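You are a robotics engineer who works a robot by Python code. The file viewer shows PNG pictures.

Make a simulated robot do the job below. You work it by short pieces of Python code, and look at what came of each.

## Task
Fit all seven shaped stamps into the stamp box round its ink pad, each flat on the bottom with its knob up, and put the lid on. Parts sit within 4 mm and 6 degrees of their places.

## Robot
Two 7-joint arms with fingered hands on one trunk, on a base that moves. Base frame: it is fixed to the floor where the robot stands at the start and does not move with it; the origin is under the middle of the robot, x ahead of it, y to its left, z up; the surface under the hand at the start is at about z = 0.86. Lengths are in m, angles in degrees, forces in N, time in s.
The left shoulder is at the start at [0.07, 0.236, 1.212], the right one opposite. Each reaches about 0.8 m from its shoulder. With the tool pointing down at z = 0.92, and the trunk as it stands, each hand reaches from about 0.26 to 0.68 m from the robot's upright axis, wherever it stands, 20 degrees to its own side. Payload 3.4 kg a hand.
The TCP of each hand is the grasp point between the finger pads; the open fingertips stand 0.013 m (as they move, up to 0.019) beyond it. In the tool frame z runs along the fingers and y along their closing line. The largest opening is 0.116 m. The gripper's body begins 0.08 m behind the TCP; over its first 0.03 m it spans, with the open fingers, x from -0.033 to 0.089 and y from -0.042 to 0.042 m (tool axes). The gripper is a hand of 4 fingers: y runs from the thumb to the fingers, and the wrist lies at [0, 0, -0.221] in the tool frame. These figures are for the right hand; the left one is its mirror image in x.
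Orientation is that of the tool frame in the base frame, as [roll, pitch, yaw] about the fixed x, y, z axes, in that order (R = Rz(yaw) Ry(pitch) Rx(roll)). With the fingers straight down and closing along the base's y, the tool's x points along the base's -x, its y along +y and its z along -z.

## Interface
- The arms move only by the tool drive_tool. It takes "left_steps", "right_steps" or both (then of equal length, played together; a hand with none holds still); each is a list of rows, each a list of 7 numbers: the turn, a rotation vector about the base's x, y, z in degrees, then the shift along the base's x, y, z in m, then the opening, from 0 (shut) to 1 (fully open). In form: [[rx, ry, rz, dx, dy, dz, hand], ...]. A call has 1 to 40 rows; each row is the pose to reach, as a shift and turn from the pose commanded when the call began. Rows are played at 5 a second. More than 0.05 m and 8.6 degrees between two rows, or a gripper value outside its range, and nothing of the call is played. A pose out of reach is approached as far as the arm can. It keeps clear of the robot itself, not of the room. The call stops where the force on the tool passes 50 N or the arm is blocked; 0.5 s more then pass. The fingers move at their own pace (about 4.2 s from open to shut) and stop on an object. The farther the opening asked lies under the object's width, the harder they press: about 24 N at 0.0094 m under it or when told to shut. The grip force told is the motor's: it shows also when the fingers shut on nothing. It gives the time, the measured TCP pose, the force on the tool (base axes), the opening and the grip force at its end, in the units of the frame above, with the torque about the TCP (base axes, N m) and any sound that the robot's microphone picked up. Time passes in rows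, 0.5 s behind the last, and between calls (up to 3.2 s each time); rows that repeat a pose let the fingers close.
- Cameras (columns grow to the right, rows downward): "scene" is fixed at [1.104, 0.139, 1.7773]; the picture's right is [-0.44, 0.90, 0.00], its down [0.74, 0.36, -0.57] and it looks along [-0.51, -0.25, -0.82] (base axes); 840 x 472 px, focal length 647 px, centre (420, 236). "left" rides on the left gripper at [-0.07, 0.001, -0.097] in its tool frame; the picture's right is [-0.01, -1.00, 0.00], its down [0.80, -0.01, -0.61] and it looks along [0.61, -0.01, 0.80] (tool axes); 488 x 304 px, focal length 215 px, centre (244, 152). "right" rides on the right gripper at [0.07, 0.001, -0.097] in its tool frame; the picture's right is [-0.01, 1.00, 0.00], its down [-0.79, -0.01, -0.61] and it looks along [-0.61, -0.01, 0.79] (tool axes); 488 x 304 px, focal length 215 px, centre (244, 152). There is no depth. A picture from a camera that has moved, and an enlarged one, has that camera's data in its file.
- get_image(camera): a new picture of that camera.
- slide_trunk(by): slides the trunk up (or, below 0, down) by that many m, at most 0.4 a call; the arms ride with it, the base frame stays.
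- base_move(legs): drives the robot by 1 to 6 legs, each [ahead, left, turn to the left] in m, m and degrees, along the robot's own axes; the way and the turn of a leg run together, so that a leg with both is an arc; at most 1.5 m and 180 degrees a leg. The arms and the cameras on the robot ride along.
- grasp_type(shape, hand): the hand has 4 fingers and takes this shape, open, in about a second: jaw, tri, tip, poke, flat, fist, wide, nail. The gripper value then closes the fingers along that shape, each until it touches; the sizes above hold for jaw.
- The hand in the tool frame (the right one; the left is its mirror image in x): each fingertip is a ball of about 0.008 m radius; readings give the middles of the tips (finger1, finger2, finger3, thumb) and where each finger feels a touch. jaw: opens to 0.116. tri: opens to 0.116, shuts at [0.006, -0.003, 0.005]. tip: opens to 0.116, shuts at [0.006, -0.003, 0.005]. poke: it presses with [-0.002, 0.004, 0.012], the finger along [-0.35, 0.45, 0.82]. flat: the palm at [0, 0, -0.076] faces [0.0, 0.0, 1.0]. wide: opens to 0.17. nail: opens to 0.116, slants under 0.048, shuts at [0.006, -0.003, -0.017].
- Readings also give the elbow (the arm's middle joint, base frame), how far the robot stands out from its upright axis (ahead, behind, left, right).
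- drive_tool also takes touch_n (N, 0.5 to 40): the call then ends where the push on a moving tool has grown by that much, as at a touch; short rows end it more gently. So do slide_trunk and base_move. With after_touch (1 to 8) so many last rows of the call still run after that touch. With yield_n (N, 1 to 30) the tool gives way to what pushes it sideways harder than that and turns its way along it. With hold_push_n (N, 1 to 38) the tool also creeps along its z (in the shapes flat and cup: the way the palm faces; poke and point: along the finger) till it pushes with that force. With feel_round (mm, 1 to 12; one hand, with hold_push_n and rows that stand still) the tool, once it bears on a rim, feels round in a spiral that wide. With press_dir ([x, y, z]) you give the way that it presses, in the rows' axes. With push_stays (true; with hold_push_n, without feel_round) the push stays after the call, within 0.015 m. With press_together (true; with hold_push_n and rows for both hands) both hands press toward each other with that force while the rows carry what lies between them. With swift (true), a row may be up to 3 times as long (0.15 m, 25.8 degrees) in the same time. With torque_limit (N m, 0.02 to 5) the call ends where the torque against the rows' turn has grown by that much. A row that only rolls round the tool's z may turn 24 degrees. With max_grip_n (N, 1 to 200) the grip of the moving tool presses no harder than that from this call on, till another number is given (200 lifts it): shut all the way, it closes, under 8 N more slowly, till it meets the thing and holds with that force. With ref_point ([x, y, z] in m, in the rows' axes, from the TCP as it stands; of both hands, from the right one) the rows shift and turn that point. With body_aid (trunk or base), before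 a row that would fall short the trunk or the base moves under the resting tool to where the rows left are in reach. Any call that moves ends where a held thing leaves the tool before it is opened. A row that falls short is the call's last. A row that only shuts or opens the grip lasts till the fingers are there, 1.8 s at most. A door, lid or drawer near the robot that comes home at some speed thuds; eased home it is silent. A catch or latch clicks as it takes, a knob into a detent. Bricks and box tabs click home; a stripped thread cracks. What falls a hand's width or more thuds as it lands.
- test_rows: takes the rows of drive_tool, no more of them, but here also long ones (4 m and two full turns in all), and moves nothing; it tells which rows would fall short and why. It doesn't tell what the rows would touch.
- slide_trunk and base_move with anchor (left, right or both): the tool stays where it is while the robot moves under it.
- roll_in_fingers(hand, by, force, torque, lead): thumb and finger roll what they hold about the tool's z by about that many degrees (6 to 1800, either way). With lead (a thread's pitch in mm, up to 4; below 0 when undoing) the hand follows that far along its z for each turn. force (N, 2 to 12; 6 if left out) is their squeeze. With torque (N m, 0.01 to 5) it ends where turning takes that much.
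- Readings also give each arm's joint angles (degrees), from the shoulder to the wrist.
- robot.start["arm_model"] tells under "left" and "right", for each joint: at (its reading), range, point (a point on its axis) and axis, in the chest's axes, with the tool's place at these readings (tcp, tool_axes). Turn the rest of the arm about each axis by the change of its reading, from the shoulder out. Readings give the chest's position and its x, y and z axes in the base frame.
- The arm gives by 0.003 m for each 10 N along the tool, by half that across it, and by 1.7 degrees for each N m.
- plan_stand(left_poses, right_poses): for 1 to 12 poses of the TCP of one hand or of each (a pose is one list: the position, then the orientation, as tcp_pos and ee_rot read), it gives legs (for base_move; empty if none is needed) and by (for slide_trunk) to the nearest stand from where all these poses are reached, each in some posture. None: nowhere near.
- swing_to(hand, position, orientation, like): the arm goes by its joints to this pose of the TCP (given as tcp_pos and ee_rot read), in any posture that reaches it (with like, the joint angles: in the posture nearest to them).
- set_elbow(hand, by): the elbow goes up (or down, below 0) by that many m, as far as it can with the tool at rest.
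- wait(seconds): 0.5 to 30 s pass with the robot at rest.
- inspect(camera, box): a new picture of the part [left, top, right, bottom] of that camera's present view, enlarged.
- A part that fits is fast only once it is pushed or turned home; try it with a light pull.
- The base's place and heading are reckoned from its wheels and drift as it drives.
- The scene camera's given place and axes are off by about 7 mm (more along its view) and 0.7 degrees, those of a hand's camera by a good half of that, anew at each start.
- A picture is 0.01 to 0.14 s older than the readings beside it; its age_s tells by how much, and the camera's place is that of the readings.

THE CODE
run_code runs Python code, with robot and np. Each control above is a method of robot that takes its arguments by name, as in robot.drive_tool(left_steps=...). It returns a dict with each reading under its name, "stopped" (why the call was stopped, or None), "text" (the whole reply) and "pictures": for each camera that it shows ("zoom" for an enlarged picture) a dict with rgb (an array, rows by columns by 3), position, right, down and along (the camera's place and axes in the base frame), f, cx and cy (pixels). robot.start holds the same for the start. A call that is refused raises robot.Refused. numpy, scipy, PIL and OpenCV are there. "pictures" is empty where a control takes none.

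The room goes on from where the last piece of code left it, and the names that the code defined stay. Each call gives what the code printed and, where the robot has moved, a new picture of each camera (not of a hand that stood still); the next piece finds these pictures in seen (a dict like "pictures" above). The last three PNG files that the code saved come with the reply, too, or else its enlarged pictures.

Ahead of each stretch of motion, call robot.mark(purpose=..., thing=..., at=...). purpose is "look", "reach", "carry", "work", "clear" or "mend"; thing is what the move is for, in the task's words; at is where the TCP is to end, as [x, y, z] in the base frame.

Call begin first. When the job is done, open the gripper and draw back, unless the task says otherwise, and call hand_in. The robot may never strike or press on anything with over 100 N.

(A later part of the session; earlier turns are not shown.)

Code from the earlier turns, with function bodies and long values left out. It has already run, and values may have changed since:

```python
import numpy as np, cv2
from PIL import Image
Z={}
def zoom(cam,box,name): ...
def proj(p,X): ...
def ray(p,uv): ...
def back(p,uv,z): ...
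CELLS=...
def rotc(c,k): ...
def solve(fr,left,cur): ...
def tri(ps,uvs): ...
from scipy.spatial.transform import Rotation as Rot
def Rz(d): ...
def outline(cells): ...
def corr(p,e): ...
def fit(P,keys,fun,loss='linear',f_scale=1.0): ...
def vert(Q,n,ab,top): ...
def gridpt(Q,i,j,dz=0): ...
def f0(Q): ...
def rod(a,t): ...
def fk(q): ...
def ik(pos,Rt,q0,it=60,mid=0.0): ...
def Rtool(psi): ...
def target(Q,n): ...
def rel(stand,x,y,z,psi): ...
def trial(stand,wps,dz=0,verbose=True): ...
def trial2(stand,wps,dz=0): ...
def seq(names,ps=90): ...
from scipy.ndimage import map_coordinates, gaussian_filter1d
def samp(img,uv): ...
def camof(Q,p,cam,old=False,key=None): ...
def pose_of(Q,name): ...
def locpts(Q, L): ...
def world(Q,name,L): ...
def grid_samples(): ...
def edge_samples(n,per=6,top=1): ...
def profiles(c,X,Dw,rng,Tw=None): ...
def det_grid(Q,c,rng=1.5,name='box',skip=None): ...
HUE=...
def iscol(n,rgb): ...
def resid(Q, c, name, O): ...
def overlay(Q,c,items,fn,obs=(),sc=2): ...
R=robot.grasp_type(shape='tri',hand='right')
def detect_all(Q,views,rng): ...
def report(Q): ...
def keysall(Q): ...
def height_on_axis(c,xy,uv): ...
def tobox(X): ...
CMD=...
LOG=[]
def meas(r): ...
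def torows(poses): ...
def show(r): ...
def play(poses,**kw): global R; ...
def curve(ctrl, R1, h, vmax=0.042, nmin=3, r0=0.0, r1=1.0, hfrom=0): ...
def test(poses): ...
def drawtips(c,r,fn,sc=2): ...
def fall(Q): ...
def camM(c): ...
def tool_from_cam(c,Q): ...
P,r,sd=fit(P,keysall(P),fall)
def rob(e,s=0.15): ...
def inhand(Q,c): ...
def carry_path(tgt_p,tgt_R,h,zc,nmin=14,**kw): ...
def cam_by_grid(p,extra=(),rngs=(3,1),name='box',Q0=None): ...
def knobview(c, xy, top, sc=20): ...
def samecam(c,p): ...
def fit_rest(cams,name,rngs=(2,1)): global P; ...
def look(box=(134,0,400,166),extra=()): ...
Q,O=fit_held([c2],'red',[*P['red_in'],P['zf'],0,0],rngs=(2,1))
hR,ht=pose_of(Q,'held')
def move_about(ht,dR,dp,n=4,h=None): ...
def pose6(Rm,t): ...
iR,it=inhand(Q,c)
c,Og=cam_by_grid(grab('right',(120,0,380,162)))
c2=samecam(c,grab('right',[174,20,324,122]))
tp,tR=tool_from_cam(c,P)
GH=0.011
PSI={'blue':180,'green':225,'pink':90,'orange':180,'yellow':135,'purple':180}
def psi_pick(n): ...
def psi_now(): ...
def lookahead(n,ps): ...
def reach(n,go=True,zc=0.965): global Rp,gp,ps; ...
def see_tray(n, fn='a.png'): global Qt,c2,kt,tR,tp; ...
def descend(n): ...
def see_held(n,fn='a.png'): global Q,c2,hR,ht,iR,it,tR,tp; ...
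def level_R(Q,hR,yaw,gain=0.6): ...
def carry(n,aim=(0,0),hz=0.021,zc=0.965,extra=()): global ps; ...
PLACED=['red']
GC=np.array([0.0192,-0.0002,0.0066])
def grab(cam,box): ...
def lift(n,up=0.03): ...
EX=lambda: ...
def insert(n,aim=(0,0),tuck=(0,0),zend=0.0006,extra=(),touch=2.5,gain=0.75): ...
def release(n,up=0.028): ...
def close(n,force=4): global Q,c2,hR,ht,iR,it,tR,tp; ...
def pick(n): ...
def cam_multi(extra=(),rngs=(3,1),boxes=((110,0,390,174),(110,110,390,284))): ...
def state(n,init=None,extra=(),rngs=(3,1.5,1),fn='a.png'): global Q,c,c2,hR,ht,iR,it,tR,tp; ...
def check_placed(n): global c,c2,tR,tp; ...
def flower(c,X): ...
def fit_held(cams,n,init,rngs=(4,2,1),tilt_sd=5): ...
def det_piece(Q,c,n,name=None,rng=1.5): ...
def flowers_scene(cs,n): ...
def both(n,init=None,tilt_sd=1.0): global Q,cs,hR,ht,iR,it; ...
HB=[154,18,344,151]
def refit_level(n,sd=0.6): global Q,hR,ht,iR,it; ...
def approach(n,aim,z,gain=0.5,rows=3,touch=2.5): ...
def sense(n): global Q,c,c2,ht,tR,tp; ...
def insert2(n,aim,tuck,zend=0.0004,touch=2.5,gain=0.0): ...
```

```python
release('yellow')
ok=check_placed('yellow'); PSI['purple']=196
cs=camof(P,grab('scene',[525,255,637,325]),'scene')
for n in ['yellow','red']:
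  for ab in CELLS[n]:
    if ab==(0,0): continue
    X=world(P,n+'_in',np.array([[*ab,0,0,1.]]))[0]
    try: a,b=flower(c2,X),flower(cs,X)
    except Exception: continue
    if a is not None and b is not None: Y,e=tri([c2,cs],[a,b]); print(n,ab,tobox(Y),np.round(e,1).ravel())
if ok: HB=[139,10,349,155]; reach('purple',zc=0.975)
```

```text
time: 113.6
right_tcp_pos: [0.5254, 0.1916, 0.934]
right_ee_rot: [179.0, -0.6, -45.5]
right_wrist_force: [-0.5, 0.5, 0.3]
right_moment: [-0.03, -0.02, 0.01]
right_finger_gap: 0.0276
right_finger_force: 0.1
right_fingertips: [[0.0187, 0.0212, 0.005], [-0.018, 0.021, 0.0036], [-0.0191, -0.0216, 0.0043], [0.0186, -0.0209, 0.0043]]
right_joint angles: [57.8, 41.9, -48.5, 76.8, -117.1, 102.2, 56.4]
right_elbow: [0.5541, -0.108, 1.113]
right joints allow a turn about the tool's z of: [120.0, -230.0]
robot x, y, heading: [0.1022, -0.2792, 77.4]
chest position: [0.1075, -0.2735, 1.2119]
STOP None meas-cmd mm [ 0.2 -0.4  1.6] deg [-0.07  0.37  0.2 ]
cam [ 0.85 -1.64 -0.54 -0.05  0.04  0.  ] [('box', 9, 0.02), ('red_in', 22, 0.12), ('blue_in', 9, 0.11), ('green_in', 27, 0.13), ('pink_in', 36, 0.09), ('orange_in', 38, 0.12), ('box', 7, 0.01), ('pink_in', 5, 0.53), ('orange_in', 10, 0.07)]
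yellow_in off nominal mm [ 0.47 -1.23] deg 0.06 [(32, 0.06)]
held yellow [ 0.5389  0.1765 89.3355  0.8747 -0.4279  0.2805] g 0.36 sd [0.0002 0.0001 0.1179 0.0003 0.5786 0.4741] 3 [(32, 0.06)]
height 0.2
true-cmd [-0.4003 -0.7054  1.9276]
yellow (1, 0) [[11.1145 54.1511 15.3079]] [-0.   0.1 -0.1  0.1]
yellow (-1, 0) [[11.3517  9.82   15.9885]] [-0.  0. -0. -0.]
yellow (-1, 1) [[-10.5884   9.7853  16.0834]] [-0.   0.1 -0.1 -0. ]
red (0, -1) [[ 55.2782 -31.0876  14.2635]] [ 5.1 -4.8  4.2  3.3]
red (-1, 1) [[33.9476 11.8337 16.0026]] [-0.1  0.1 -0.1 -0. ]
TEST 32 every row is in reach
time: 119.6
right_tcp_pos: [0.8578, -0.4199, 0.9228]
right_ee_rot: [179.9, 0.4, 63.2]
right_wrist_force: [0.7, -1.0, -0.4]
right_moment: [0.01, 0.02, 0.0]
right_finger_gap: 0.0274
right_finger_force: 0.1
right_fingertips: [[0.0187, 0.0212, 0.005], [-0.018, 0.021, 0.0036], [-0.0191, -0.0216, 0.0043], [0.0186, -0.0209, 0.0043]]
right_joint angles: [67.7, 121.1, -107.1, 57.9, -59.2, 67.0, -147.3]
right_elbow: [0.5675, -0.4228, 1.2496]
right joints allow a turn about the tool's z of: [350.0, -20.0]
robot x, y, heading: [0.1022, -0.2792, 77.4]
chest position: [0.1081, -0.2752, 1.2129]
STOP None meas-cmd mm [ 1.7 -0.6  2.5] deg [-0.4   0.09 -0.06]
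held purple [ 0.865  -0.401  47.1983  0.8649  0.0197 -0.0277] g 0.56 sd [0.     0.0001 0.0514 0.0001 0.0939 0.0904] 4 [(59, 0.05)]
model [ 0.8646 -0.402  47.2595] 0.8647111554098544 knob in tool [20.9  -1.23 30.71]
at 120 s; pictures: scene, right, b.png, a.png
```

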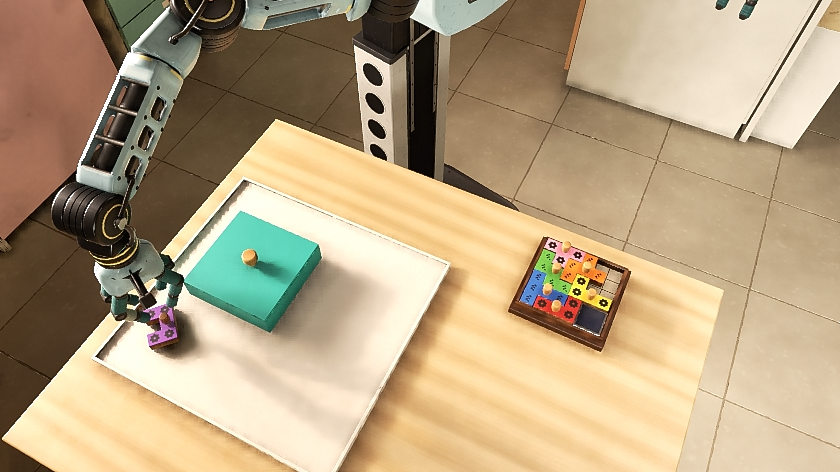

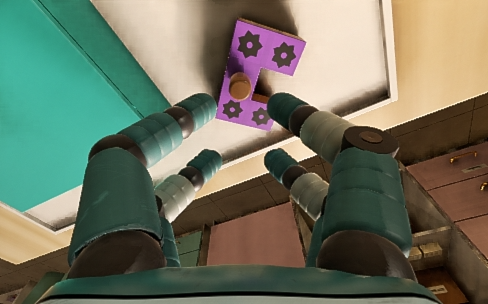

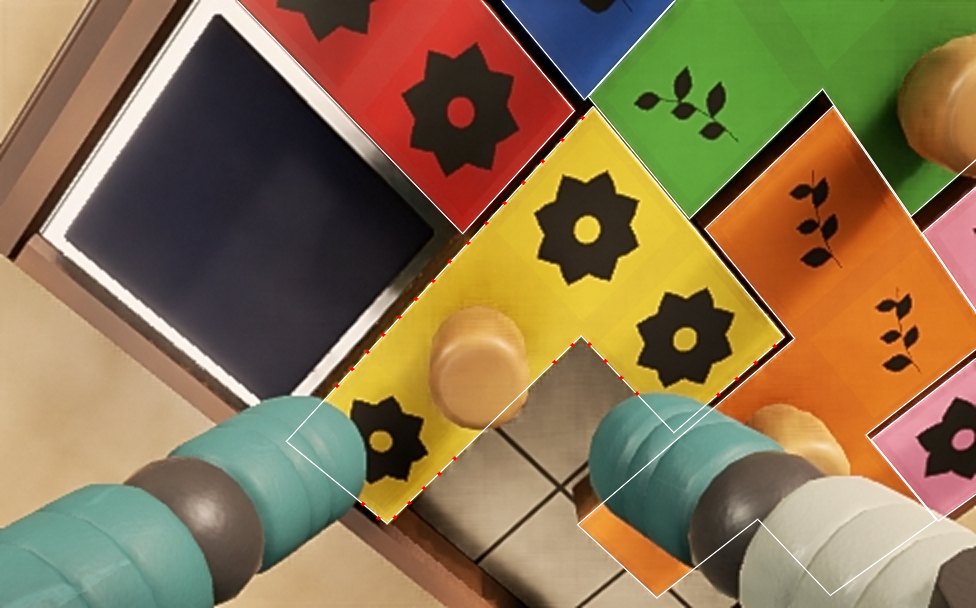

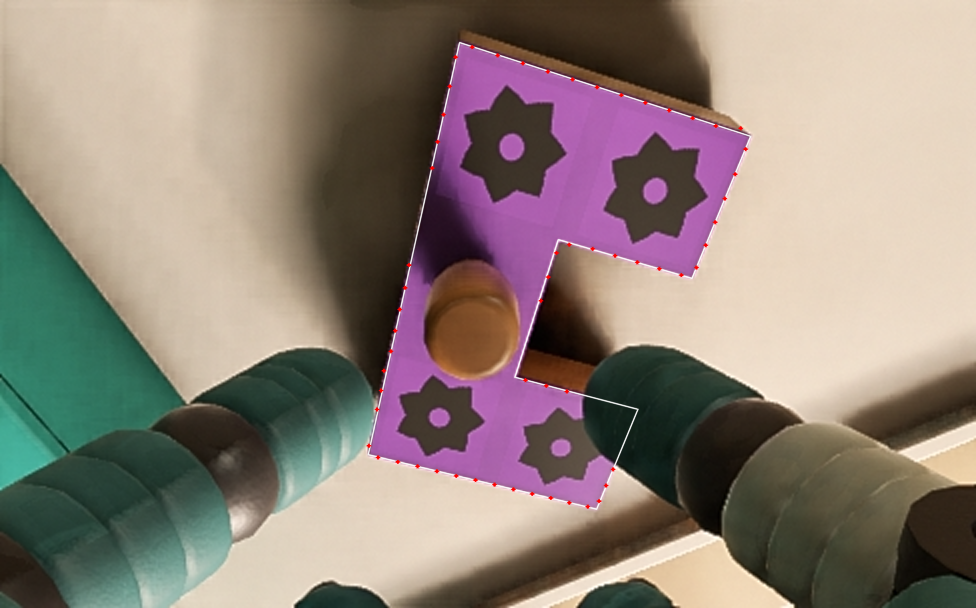

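```python
HB=[154,14,349,151]
descend('purple')
if np.linalg.norm(kt-GC)<0.0025:
    close('purple')
    k=(ht+hR@[0,0,P['h']+GH]-tp)@tR
    if abs(k[0]-0.0192)<0.002 and 'right_touch' in R: lift('purple',up=0.042)
cs=camof(P,grab('scene',[530,240,642,310]),'scene'); Og=det_grid(P,cs,1.5); print(np.median(np.abs(resid(P,cs,'box',Og))))
flowers_scene(cs,'yellow'); fit_rest([cs],'orange_in',rngs=(1,)); overlay(P,cs,[(m,m+'_in') for m in PLACED],'b.png',sc=1)
```

```text
time: 121.0
right_tcp_pos: [0.8567, -0.4189, 0.8994]
right_ee_rot: [179.9, 0.4, 63.4]
right_wrist_force: [0.2, -0.2, 0.0]
right_moment: [0.01, -0.01, 0.03]
right_finger_gap: 0.0211
right_finger_force: 0.0
right_fingertips: [[0.0192, 0.0197, 0.0048], [-0.0189, 0.0193, 0.005], [-0.0187, -0.0189, 0.0041], [0.0198, -0.0188, 0.0051]]
right_joint angles: [70.3, 119.0, -112.1, 56.6, -58.0, 64.2, -147.8]
right_elbow: [0.5755, -0.4207, 1.24]
right joints allow a turn about the tool's z of: [350.0, -20.0]
robot x, y, heading: [0.1022, -0.2792, 77.4]
chest position: [0.1081, -0.2751, 1.2129]
STOP None meas-cmd mm [ 0.7 -1.6  3.2] deg [-0.4   0.09  0.14]
held purple [ 0.8648 -0.4014 47.0648  0.8641 -0.0055 -0.0237] g 0.57 sd [0.     0.0001 0.064  0.0001 0.0945 0.0906] 3 [(51, 0.05)]
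model [ 0.8646 -0.402  47.2595] 0.8647111554098544 knob in tool [19.19 -0.02  7.6 ]
time: 122.3
right_tcp_pos: [0.8563, -0.4183, 0.897]
right_ee_rot: [179.9, 0.4, 63.4]
right_wrist_force: [-0.6, 0.4, -1.4]
right_mean force: [-0.38, 0.19, 0.48]
right_moment: [0.04, -0.01, -0.01]
right_finger_gap: 0.0051
right_finger_force: 3.9
right_fingertips: [[0.0187, 0.0142, 0.0052], [-0.0196, 0.0062, 0.0039], [-0.0193, -0.0059, 0.0033], [0.019, -0.0117, 0.0054]]
right_touch: [[0.0181, 0.008, 0.0042], -, -, [0.0192, -0.0057, 0.0053]]
right_joint angles: [70.5, 118.9, -112.5, 56.6, -57.9, 64.0, -147.8]
right_elbow: [0.5726, -0.4193, 1.2396]
right joints allow a turn about the tool's z of: [350.0, -20.0]
robot x, y, heading: [0.1022, -0.2792, 77.4]
chest position: [0.1081, -0.2751, 1.2129]
STOP None meas-cmd mm [ 0.2 -0.9  1.8] deg [-0.4   0.09  0.14]
held purple [ 0.8647 -0.4011 47.3963  0.8644 -0.1642  0.4045] g 0.55 sd [0.0001 0.0002 0.0727 0.0003 0.3557 0.2454] 3 [(34, 0.04)]
knob in tool [19.5   0.94  5.86]
time: 123.7
right_tcp_pos: [0.8566, -0.4173, 0.942]
right_ee_rot: [179.8, 0.4, 63.4]
right_wrist_force: [-0.3, 0.6, 0.4]
right_moment: [-0.01, -0.04, 0.01]
right_finger_gap: 0.0049
right_finger_force: 4.1
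right_fingertips: [[0.0187, 0.0142, 0.0052], [-0.0196, 0.0062, 0.0039], [-0.0193, -0.0059, 0.0033], [0.019, -0.0117, 0.0054]]
right_touch: [[0.0187, 0.008, 0.0046], -, -, [0.0187, -0.0065, 0.005]]
right_joint angles: [64.8, 122.5, -103.3, 59.1, -59.2, 68.8, -146.8]
right_elbow: [0.5644, -0.4247, 1.2608]
right joints allow a turn about the tool's z of: [350.0, -20.0]
robot x, y, heading: [0.1022, -0.2792, 77.4]
chest position: [0.1079, -0.2752, 1.2129]
STOP None meas-cmd mm [0.5 0.1 4.8] deg [-0.45  0.    0.14]
held purple [ 0.864  -0.4026 46.8008  0.9062  0.4254  2.3269] g 0.44 sd [0.0001 0.0002 0.0824 0.0003 0.3836 0.2977] 3 [(37, 0.11)]
knob in tool [19.58  1.58  7.16] true-cmd [-1.5 -1.3  3.3]
0.004689051271616773
yellow (1, 0) [[11.4162 53.8721 16.18  ]]
yellow (-1, 0) [[11.4938  9.8796 16.18  ]]
yellow (-1, 1) [[-10.4964   9.7987  16.18  ]]
orange_in off nominal mm [ 0.04 -1.48] deg 0.05 [(66, 0.07)]
at 124 s; pictures: scene, right, a.png, b.png
```

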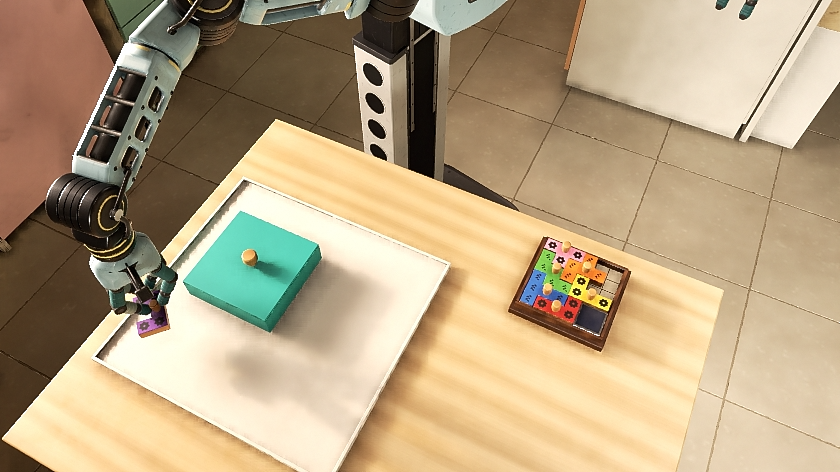

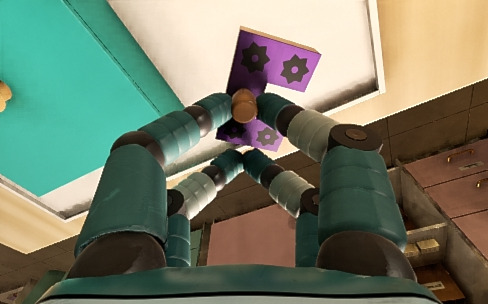

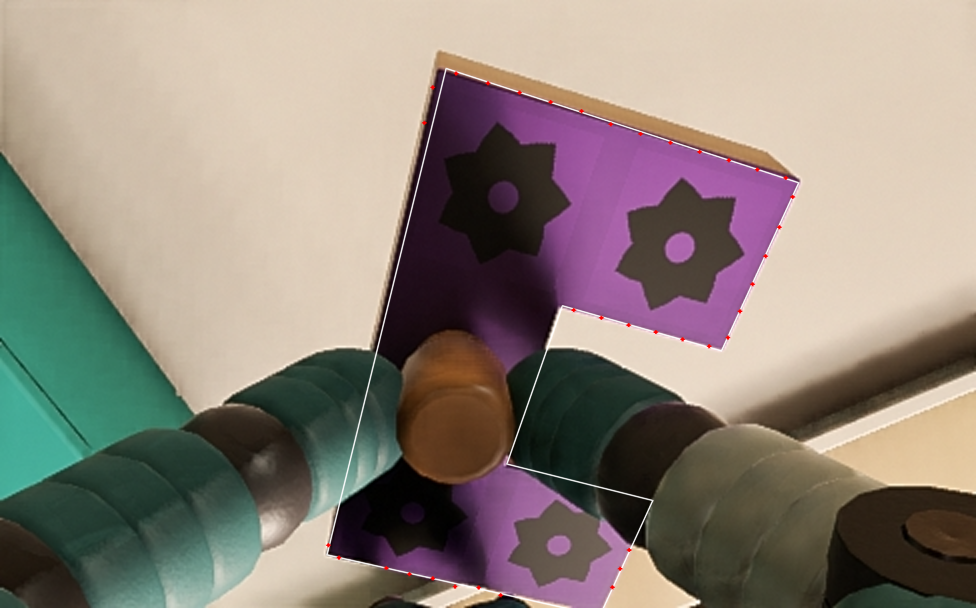

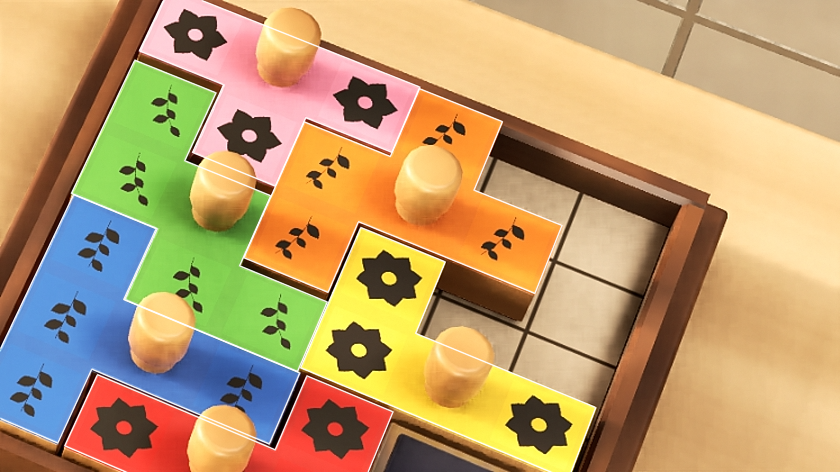

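```python
print(LOG[-2][1]['pictures'].keys())
HB=[149,14,354,160]
c2=samecam(c2,grab('right',HB))
F=[]
for ab in CELLS['purple']:
    if ab==(0,0): continue
    L=np.array([[*ab,0,0,1.01]]); u=flower(c2,world(Q,'held',L)[0]); print(ab,u)
    if u is not None: F.append((L,u))
HUE['purple']=(295,30,.2)
def iscol(n,rgb):
    h=cv2.cvtColor((np.atleast_2d(rgb)[None]/255).astype(np.float32),cv2.COLOR_RGB2HSV)[0]
    return (np.abs((h[:,0]-HUE[n][0]+180)%360-180)<HUE[n][1])&(h[:,1]>HUE[n][2])&(h[:,2]>(.3 if n=='purple' else .15))
Q2,r,sd=fit(Q,['held'],lambda q:np.concatenate([(proj(c2,world(q,'held',L))[0]-u)/0.15 for L,u in F]+[q['held'][4:]/3])); print(Q2['held'],sd['held'],r.fun)
R2,t2=pose_of(Q2,'held'); print((t2+R2@[0,0,P['h']+GH]-tp)@tR)
refit_level('purple',1.0); print((ht+hR@[0,0,P['h']+GH]-tp)@tR)
```

```text
dict_keys([])
(-1, -1) [277.2812 255.9375]
(-1, 0) None
(1, 0) None
(1, -1) [334.1184 116.1842]
[ 0.8643 -0.4016 47.5652  0.908   0.      0.    ] [0.0007 0.0016 0.9319 0.0028 3.     3.    ] [-0.  0.  0. -0.  0.  0.]
[0.0197 0.0009 0.0054]
held purple [ 0.8641 -0.4024 46.8605  0.9065  0.5688  1.8117] g 0.5 sd [0.0001 0.0002 0.0811 0.0003 0.4281 0.2727] 3 [(37, 0.1)]
[0.0196 0.0015 0.0069]
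at 124 s; pictures: 324_zoom.png
```

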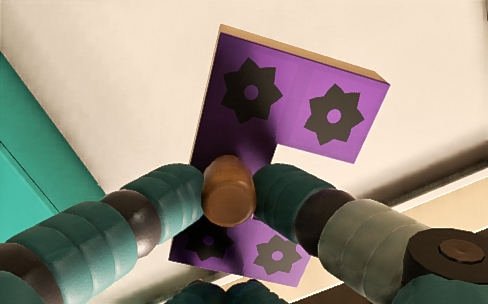

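```python
Q=Q2; Q['held'][2]=47.4; hR,ht=pose_of(Q,'held'); iR,it=inhand(Q,c2)
def carry2(n,aim,hz,zc):
    T=target(P,n); R1=level_R(Q,hR,T[2])@CMD['R']
    tg=np.r_[T[:2]+np.array(aim)*1e-3,P['zf']+hz]-R1@it-np.array([0,-0.0003,0.002])
    a=np.r_[CMD['p'][:2],zc]; b=np.r_[tg[:2],zc]
    ps=curve([a,a,b,b,b,tg],R1,0.0,nmin=14,r0=0.1,r1=0.82,vmax=0.046)
    if test(ps): play(ps); sense(n)
carry2('purple',(0.05,-0.5),0.022,0.975)
```

```text
TEST 27 every row is in reach
time: 129.4
right_tcp_pos: [0.4726, 0.1966, 0.9298]
right_ee_rot: [179.6, 0.4, 15.4]
right_wrist_force: [-0.3, -0.5, -0.7]
right_moment: [0.01, 0.02, 0.04]
right_finger_gap: 0.0048
right_finger_force: 4.1
right_fingertips: [[0.0187, 0.0142, 0.0052], [-0.0196, 0.0062, 0.0039], [-0.0193, -0.0059, 0.0033], [0.019, -0.0117, 0.0054]]
right_touch: [[0.0183, 0.0072, 0.0049], -, -, [0.0196, -0.0063, 0.0049]]
right_joint angles: [58.6, 39.6, -53.4, 81.6, -115.8, 100.6, 3.8]
right_elbow: [0.5494, -0.0986, 1.1096]
right joints allow a turn about the tool's z of: [180.0, -180.0]
robot x, y, heading: [0.1022, -0.2792, 77.4]
chest position: [0.1069, -0.2736, 1.2129]
STOP None meas-cmd mm [-2.8  0.7  2.9] deg [-0.49  0.28  0.32]
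cam [-0.48  0.03 -0.97  0.   -0.01  0.08] [('red_in', 1, 0.07), ('blue_in', 3, 0.12), ('green_in', 34, 0.11), ('pink_in', 21, 0.08), ('orange_in', 25, 0.19), ('yellow_in', 31, 0.06), ('green_in', 7, 0.11), ('pink_in', 9, 0.11), ('orange_in', 5, 0.24)]
true-cmd [-2.02  0.16  2.64] [-0.31  0.04  0.1 ]
held purple [ 0.4924  0.2003 -0.5055  0.8966  0.5201  0.1256] g 0.35 sd [0.     0.0001 0.0447 0.0001 0.1727 0.0825] 7 [(53, 0.07), (46, 0.08)]
knob in tool [19.54  1.12  5.96] | off nominal [-2.2  -0.16 22.03] yaw 0.28 tilt [0.52 0.12]
at 129 s; pictures: scene, right, a.png, b.png
```

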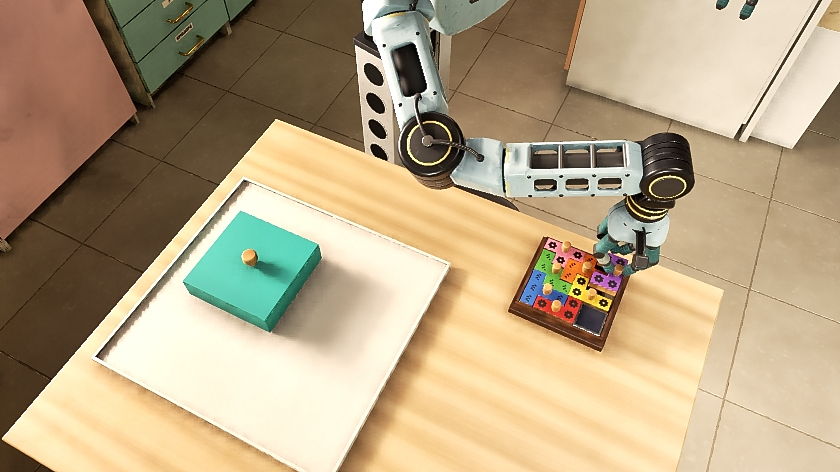

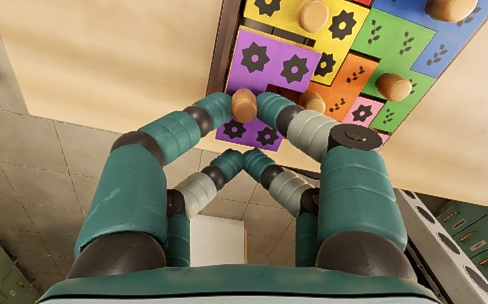

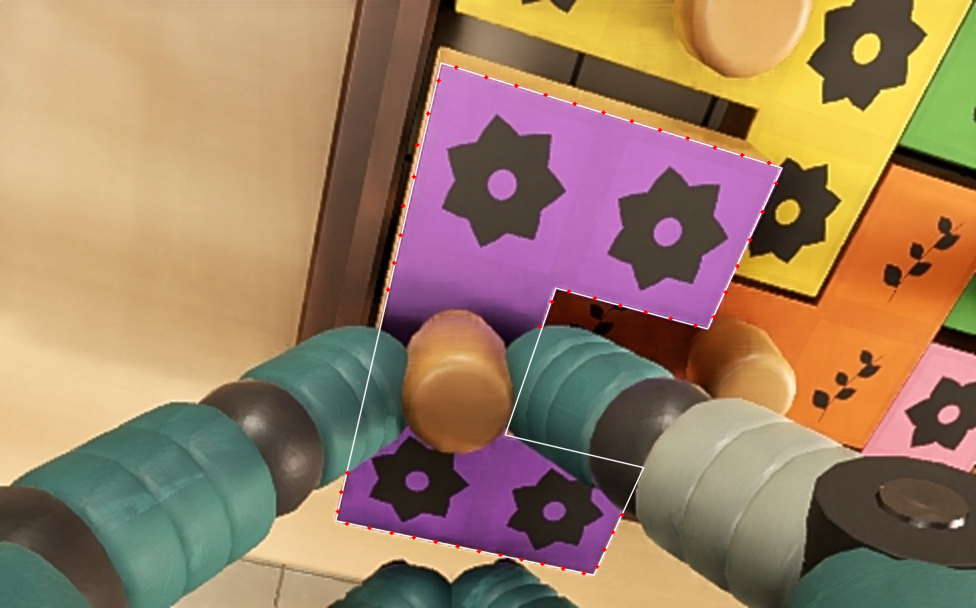

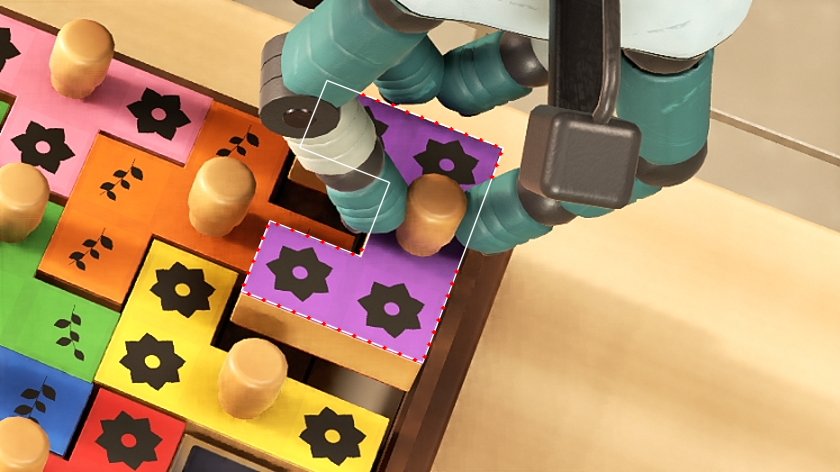

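```python
approach('purple',(-0.2,-0.4),0.018,gain=0.0)
```

```text
time: 130.4
right_tcp_pos: [0.4767, 0.197, 0.9251]
right_ee_rot: [179.7, 0.4, 14.9]
right_wrist_force: [-1.0, -0.1, 0.4]
right_moment: [0.01, 0.02, 0.0]
right_finger_gap: 0.0048
right_finger_force: 4.1
right_fingertips: [[0.0187, 0.0142, 0.0052], [-0.0196, 0.0062, 0.0039], [-0.0193, -0.0059, 0.0033], [0.019, -0.0117, 0.0054]]
right_touch: [[0.019, 0.0078, 0.0043], -, -, [0.0191, -0.0057, 0.0052]]
right_joint angles: [58.3, 39.7, -53.4, 80.9, -116.0, 100.0, 3.7]
right_elbow: [0.5465, -0.0968, 1.1086]
right joints allow a turn about the tool's z of: [180.0, -180.0]
robot x, y, heading: [0.1022, -0.2792, 77.4]
chest position: [0.107, -0.2737, 1.2129]
STOP None meas-cmd mm [-0.7  1.3  2.2] deg [-0.39  0.31  0.1 ]
cam [ 1.89 -1.13 -0.56  0.03  0.08  0.04] [('red_in', 5, 0.05), ('blue_in', 4, 0.11), ('green_in', 32, 0.1), ('pink_in', 20, 0.08), ('orange_in', 22, 0.14), ('yellow_in', 30, 0.04), ('green_in', 6, 0.72), ('pink_in', 11, 0.1), ('orange_in', 3, 0.14)]
true-cmd [-0.88  0.14  2.24] [-0.44  0.09 -0.09]
held purple [ 0.4957  0.2    -0.9674  0.8924  0.6352  0.0417] g 0.36 sd [0.     0.     0.0441 0.0001 0.1675 0.0806] 7 [(52, 0.08), (46, 0.05)]
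knob in tool [19.56  1.12  5.71] | off nominal [ 1.02 -0.43 17.84] yaw -0.18 tilt [0.64 0.03]
at 130 s; pictures: scene, right, a.png, b.png
```

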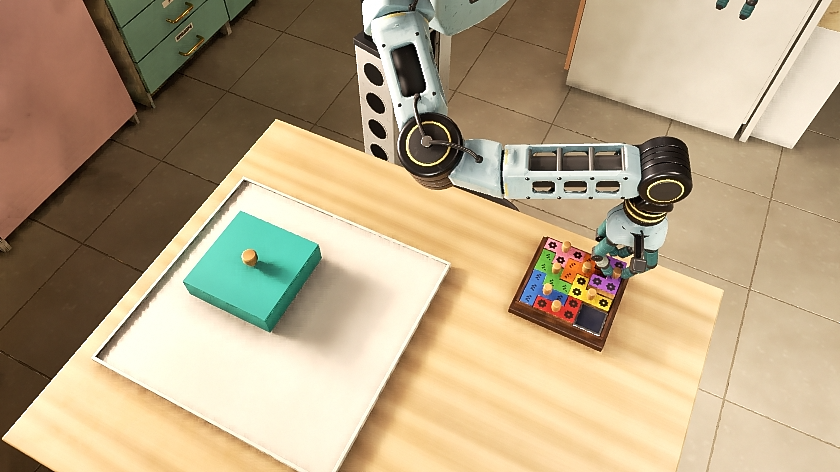

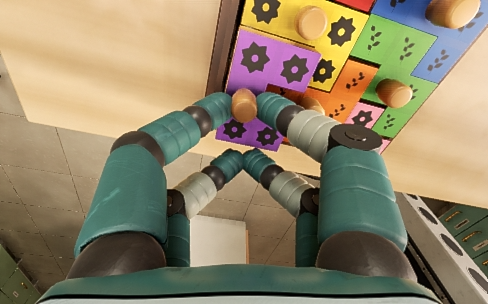

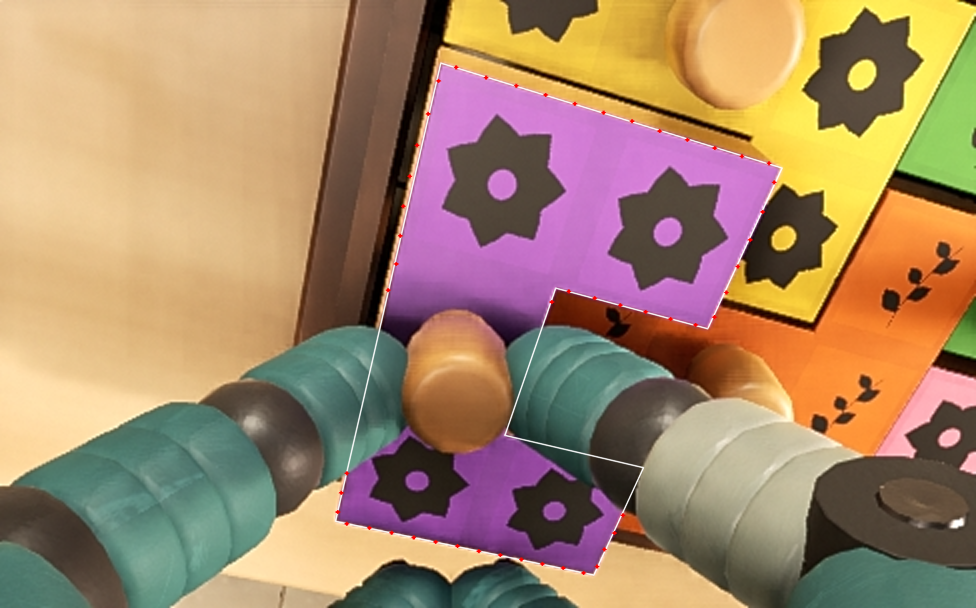

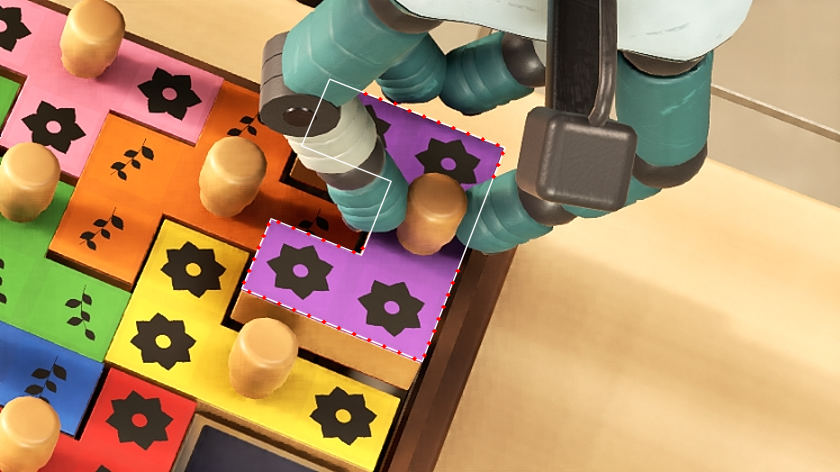

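```python
insert2('purple',(0.15,-0.4),(0.15,-0.4),touch=2.0)
```

```text
time: 132.2
right_tcp_pos: [0.4761, 0.1954, 0.9077]
right_ee_rot: [179.7, 0.4, 14.9]
right_wrist_force: [0.6, 0.0, -0.4]
right_moment: [-0.03, -0.01, -0.01]
right_finger_gap: 0.0048
right_finger_force: 4.2
right_fingertips: [[0.0187, 0.0142, 0.0052], [-0.0196, 0.0062, 0.0039], [-0.0193, -0.0059, 0.0033], [0.019, -0.0117, 0.0054]]
right_touch: [[0.0189, 0.0076, 0.005], -, -, [0.0197, -0.0061, 0.0045]]
right_joint angles: [56.8, 39.6, -54.2, 80.4, -116.8, 97.8, 3.5]
right_elbow: [0.5492, -0.1013, 1.1021]
right joints allow a turn about the tool's z of: [180.0, -180.0]
robot x, y, heading: [0.1022, -0.2792, 77.4]
chest position: [0.107, -0.2737, 1.2129]
STOP None meas-cmd mm [-0.4 -0.3  2.3] deg [-0.39  0.31 -0.08]
cam [ 1.6  -1.13  0.74  0.06 -0.03  0.08] [('red_in', 4, 0.03), ('green_in', 20, 0.18), ('pink_in', 10, 0.06), ('orange_in', 37, 0.07), ('yellow_in', 40, 0.06), ('green_in', 3, 0.16), ('pink_in', 10, 0.06), ('orange_in', 14, 0.04)]
true-cmd [-0.67 -0.94  2.2 ] [-0.41  0.14 -0.32]
held purple [ 0.495   0.1989 -0.9941  0.8751  0.626   0.034 ] g 0.4 sd [0.     0.     0.0431 0.0001 0.1607 0.0763] 7 [(52, 0.04), (42, 0.06)]
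knob in tool [19.58  1.1   5.48] | off nominal [ 0.4  -1.52  0.56] yaw -0.21 tilt [0.63 0.02]
at 132 s; pictures: scene, right, a.png, b.png
```

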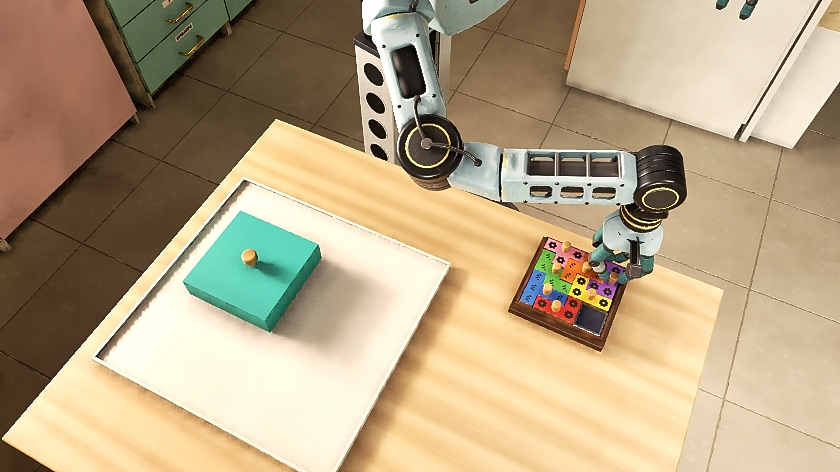

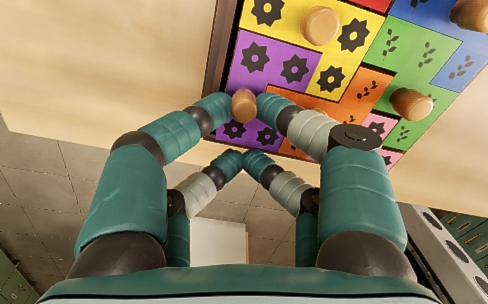

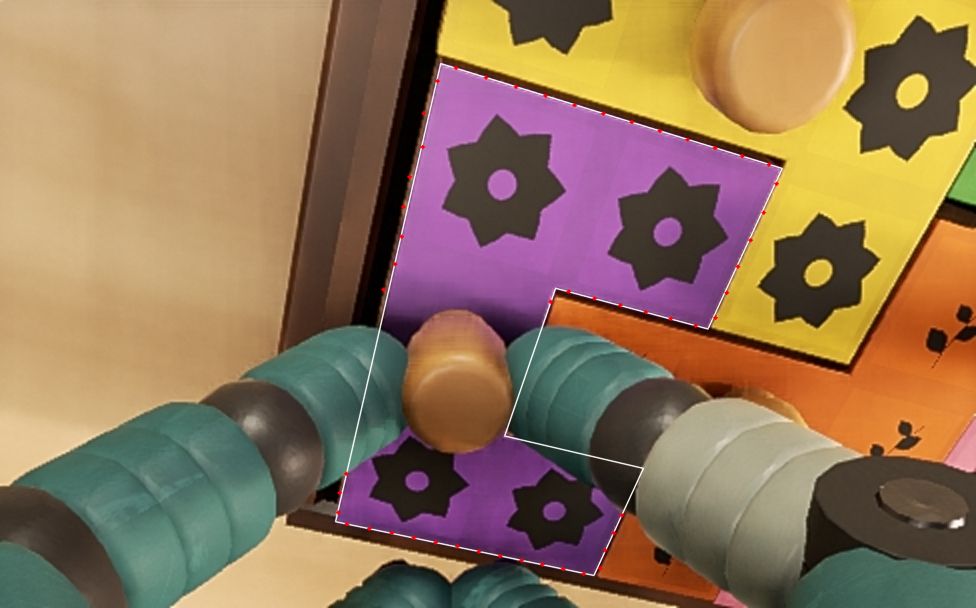

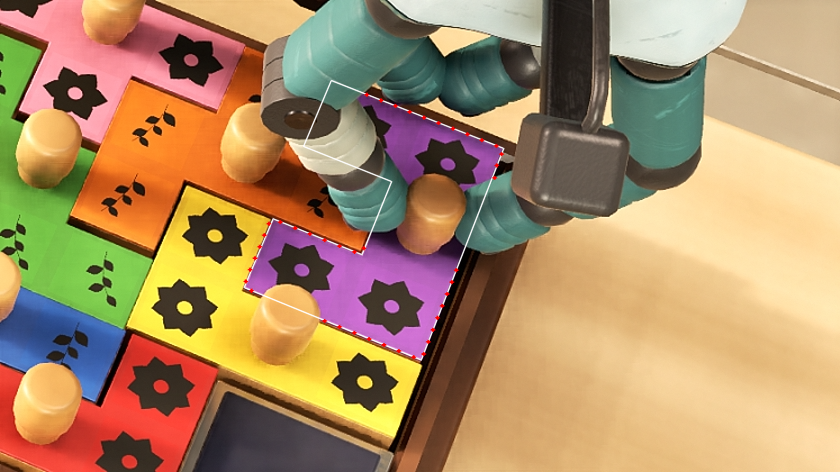

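```python
release('purple',up=0.032)
ok=check_placed('purple'); print(ok)
Z['lidA2']=grab('scene',[180,205,326,287]); Z['lidB2']=grab('scene',[180,255,326,337])
# lid model: centre x,y,yaw,z of rim,tilts; half width, height
P['lid']=np.array([0.7278,-0.3308,0.0,P['zt'],0,0]); P['lw']=np.array([0.0777,0.0777]); P['lh']=0.0407
def lid_local(Q,L): return np.c_[L[:,:2]*Q['lw'],L[:,2]*Q['lh']]
def lid_world(Q,L): Rm,t=pose_of(Q,'lid'); return lid_local(Q,L)@Rm.T+t
def isteal(rgb):
    h=cv2.cvtColor((rgb[None]/255).astype(np.float32),cv2.COLOR_RGB2HSV)[0]; return (np.abs(h[:,0]-163)<28)&(h[:,1]>.25)&(h[:,2]>.06)
def det_lid(Q,c,rng):
    # silhouette edges of the lid
    Rm,t=pose_of(Q,'lid'); o=(c['position']-t)@Rm; L=[];D=[];Tg=[]
    vis={}
    for ax in(0,1):
        for sg in(-1,1):
            vis[ax,sg]=o[ax]*sg>Q['lw'][ax]
            for s in np.linspace(-.93,.93,28):
                l=[0,0,0 if vis[ax,sg] else 1]; l[ax]=sg; l[1-ax]=s; d=[0,0,0]; d[ax]=sg; tg=[0,0,0]; tg[1-ax]=1; L.append(l);D.append(d);Tg.append(tg)
    for sx in(-1,1):
        for sy in(-1,1):
            if vis[0,sx]!=vis[1,sy]:
                for s in np.linspace(.12,.85,8): L.append([sx,sy,s]);D.append([sx*.7,sy*.7,0]);Tg.append([0,0,1])
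    L=np.array(L,float); uv,nn,ppm,w,s,ok,pr=profiles(c,lid_world(Q,L),np.array(D,float)@Rm.T,rng,np.array(Tg,float)@Rm.T); out=[]
    for i in np.where(ok)[0]:
        m=isteal(pr[i]); g=np.linalg.norm(gaussian_filter1d(pr[i],3,axis=0,order=1),axis=1)*4
        cand=[k for k in range(12,len(s)-12) if g[k]>=g[k-1] and g[k]>g[k+1] and g[k]>7 and m[k-10] and not m[k+10]]
        if not cand: continue
        k=max(cand,key=lambda k:g[k]); out.append([*L[i],0,0,*(uv[i]+s[k]*nn[i]),*nn[i],ppm[i]])
    return np.array(out).reshape(-1,10)
def lres(Q,c,O): return ((proj(c,lid_world(Q,O[:,:3]))-O[:,5:7])*O[:,7:9]).sum(1)/O[:,9] if len(O) else np.zeros(0)
def fit_lid(cams,init,prior,keys=('lid',),rngs=(5,2,1)):
    Q=dict(P); Q['lid']=np.array(init,float)
    for rng in rngs:
        O=[det_lid(Q,c,rng) for c in cams]
        Q,r,sd=fit(Q,list(keys),lambda q:np.concatenate([rob(lres(q,c,o),0.15*rng) for c,o in zip(cams,O)]+[(q['lid']-np.array(init))/prior]))
    print('lid',np.round(Q['lid'],4),'sd',np.round(sd['lid'],4),Q['lw'],round(Q['lh'],4),[(len(o),round(float(np.median(np.abs(lres(Q,c,o)))),2)) for c,o in zip(cams,O) if len(o)]); return Q,O
def lid_overlay(Q,c,O,fn,sc=1):
    im=cv2.resize(c['rgb'],None,fx=sc,fy=sc,interpolation=cv2.INTER_CUBIC); sq=[(-1,-1),(1,-1),(1,1),(-1,1),(-1,-1)]
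    segs=[[(*sq[i],z),(*sq[i+1],z)] for i in range(4) for z in(0,1)]+[[(*sq[i],0),(*sq[i],1)] for i in range(4)]
    for a,b in segs:
        X=lid_world(Q,np.linspace(a,b,20)); X=X[(X-c['position'])@c['along']>0.02]
        if len(X)>1: cv2.polylines(im,[np.round((proj(c,X)*sc-.5)*16).astype(np.int32)],False,(255,255,255),1,cv2.LINE_AA,4)
    for u in O[:,5:7]: cv2.circle(im,tuple(np.round((u*sc-.5)*16).astype(int).tolist()),24,(255,0,0),-1,cv2.LINE_AA,4)
    Image.fromarray(im).save(fn)
cams=[camof(P,Z['lidA2'],'scene'),camof(P,Z['lidB2'],'scene'),camof(P,Z['r_lid'],'right',True,'r0')]
QL,O=fit_lid(cams,P['lid'],[.01,.01,3,.002,.02,.02],keys=('lid','lw','lh'))
for k in('lid','lw','lh'): P[k]=QL[k]
def knobview2(c,xy,top,sc=14):
    d=np.r_[xy,top]-c['position']; a=np.cross(d,[0,0,1.]); a/=np.linalg.norm(a); el=np.arctan2(-d[2],np.linalg.norm(d[:2])); up=np.cross(a,d); up/=np.linalg.norm(up)
    u,v=np.meshgrid(np.arange(-20,20,1/sc),np.arange(32,-10,-1/sc)); X=np.r_[xy,top]+1e-3*(u[...,None]*a+v[...,None]*up)
    uv=proj(c,X.reshape(-1,3)).reshape(*u.shape,2).astype(np.float32)-.5; im=cv2.remap(c['rgb'],uv[...,0],uv[...,1],cv2.INTER_CUBIC)
    for h in range(0,28,2):
        y=int((32-h*np.cos(el))*sc); cv2.line(im,(0,y),(80,y),(0,0,0),1); cv2.line(im,(480,y),(560,y),(0,0,0),1); cv2.putText(im,str(h),(2,y-2),0,.45,(0,0,0),1)
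    for x in(-13,13): cv2.line(im,((20+x)*sc,0),((20+x)*sc,42*sc),(0,0,255),1)
    return im
Image.fromarray(np.hstack([knobview2(cc,P['lid'][:2],P['lid'][3]+P['lh']) for cc in(cams[2],cams[0])])).save('a.png')
lid_overlay(P,cams[2],O[2],'c.png',2)
```

```text
time: 134.5
right_tcp_pos: [0.4767, 0.1968, 0.9398]
right_ee_rot: [179.7, 0.4, 14.9]
right_wrist_force: [-0.4, 0.1, 0.3]
right_moment: [0.02, 0.04, 0.04]
right_finger_gap: 0.028
right_finger_force: 0.0
right_fingertips: [[0.0185, 0.0206, 0.004], [-0.0189, 0.0219, 0.0045], [-0.0186, -0.0216, 0.0042], [0.0196, -0.0203, 0.003]]
right_joint angles: [59.8, 39.9, -53.2, 81.7, -115.1, 101.7, 4.2]
right_elbow: [0.5479, -0.095, 1.1153]
right joints allow a turn about the tool's z of: [180.0, -180.0]
robot x, y, heading: [0.1022, -0.2792, 77.4]
chest position: [0.1069, -0.2736, 1.2129]
STOP None meas-cmd mm [0.2 1.1 2.6] deg [-0.39  0.31 -0.08]
cam [ 0.5   0.37 -1.12 -0.01  0.06  0.03] [('red_in', 4, 0.08), ('blue_in', 6, 0.16), ('green_in', 39, 0.07), ('pink_in', 17, 0.09), ('orange_in', 44, 0.07), ('yellow_in', 40, 0.06), ('green_in', 9, 0.06), ('pink_in', 4, 0.07), ('orange_in', 6, 0.05)]
purple_in off nominal mm [ 0.28 -1.47] deg -0.12 [(62, 0.07)]
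held purple [ 0.4951  0.199  -0.7481  0.8749  0.0182 -0.5362] g 0.39 sd [0.0001 0.0001 0.0634 0.0002 0.2741 0.2497] 4 [(62, 0.05)]
height 0.41
true-cmd [-0.253   0.5142  3.1042]
True
lid [ 0.7268 -0.3315 -0.253   0.8651 -0.0138 -0.0111] sd [0.     0.     0.0176 0.0001 0.0174 0.0175] [0.078  0.0778] 0.0415 [(77, 0.04), (74, 0.06), (128, 0.14)]
at 134 s; pictures: scene, right, b.png, a.png, c.png
```

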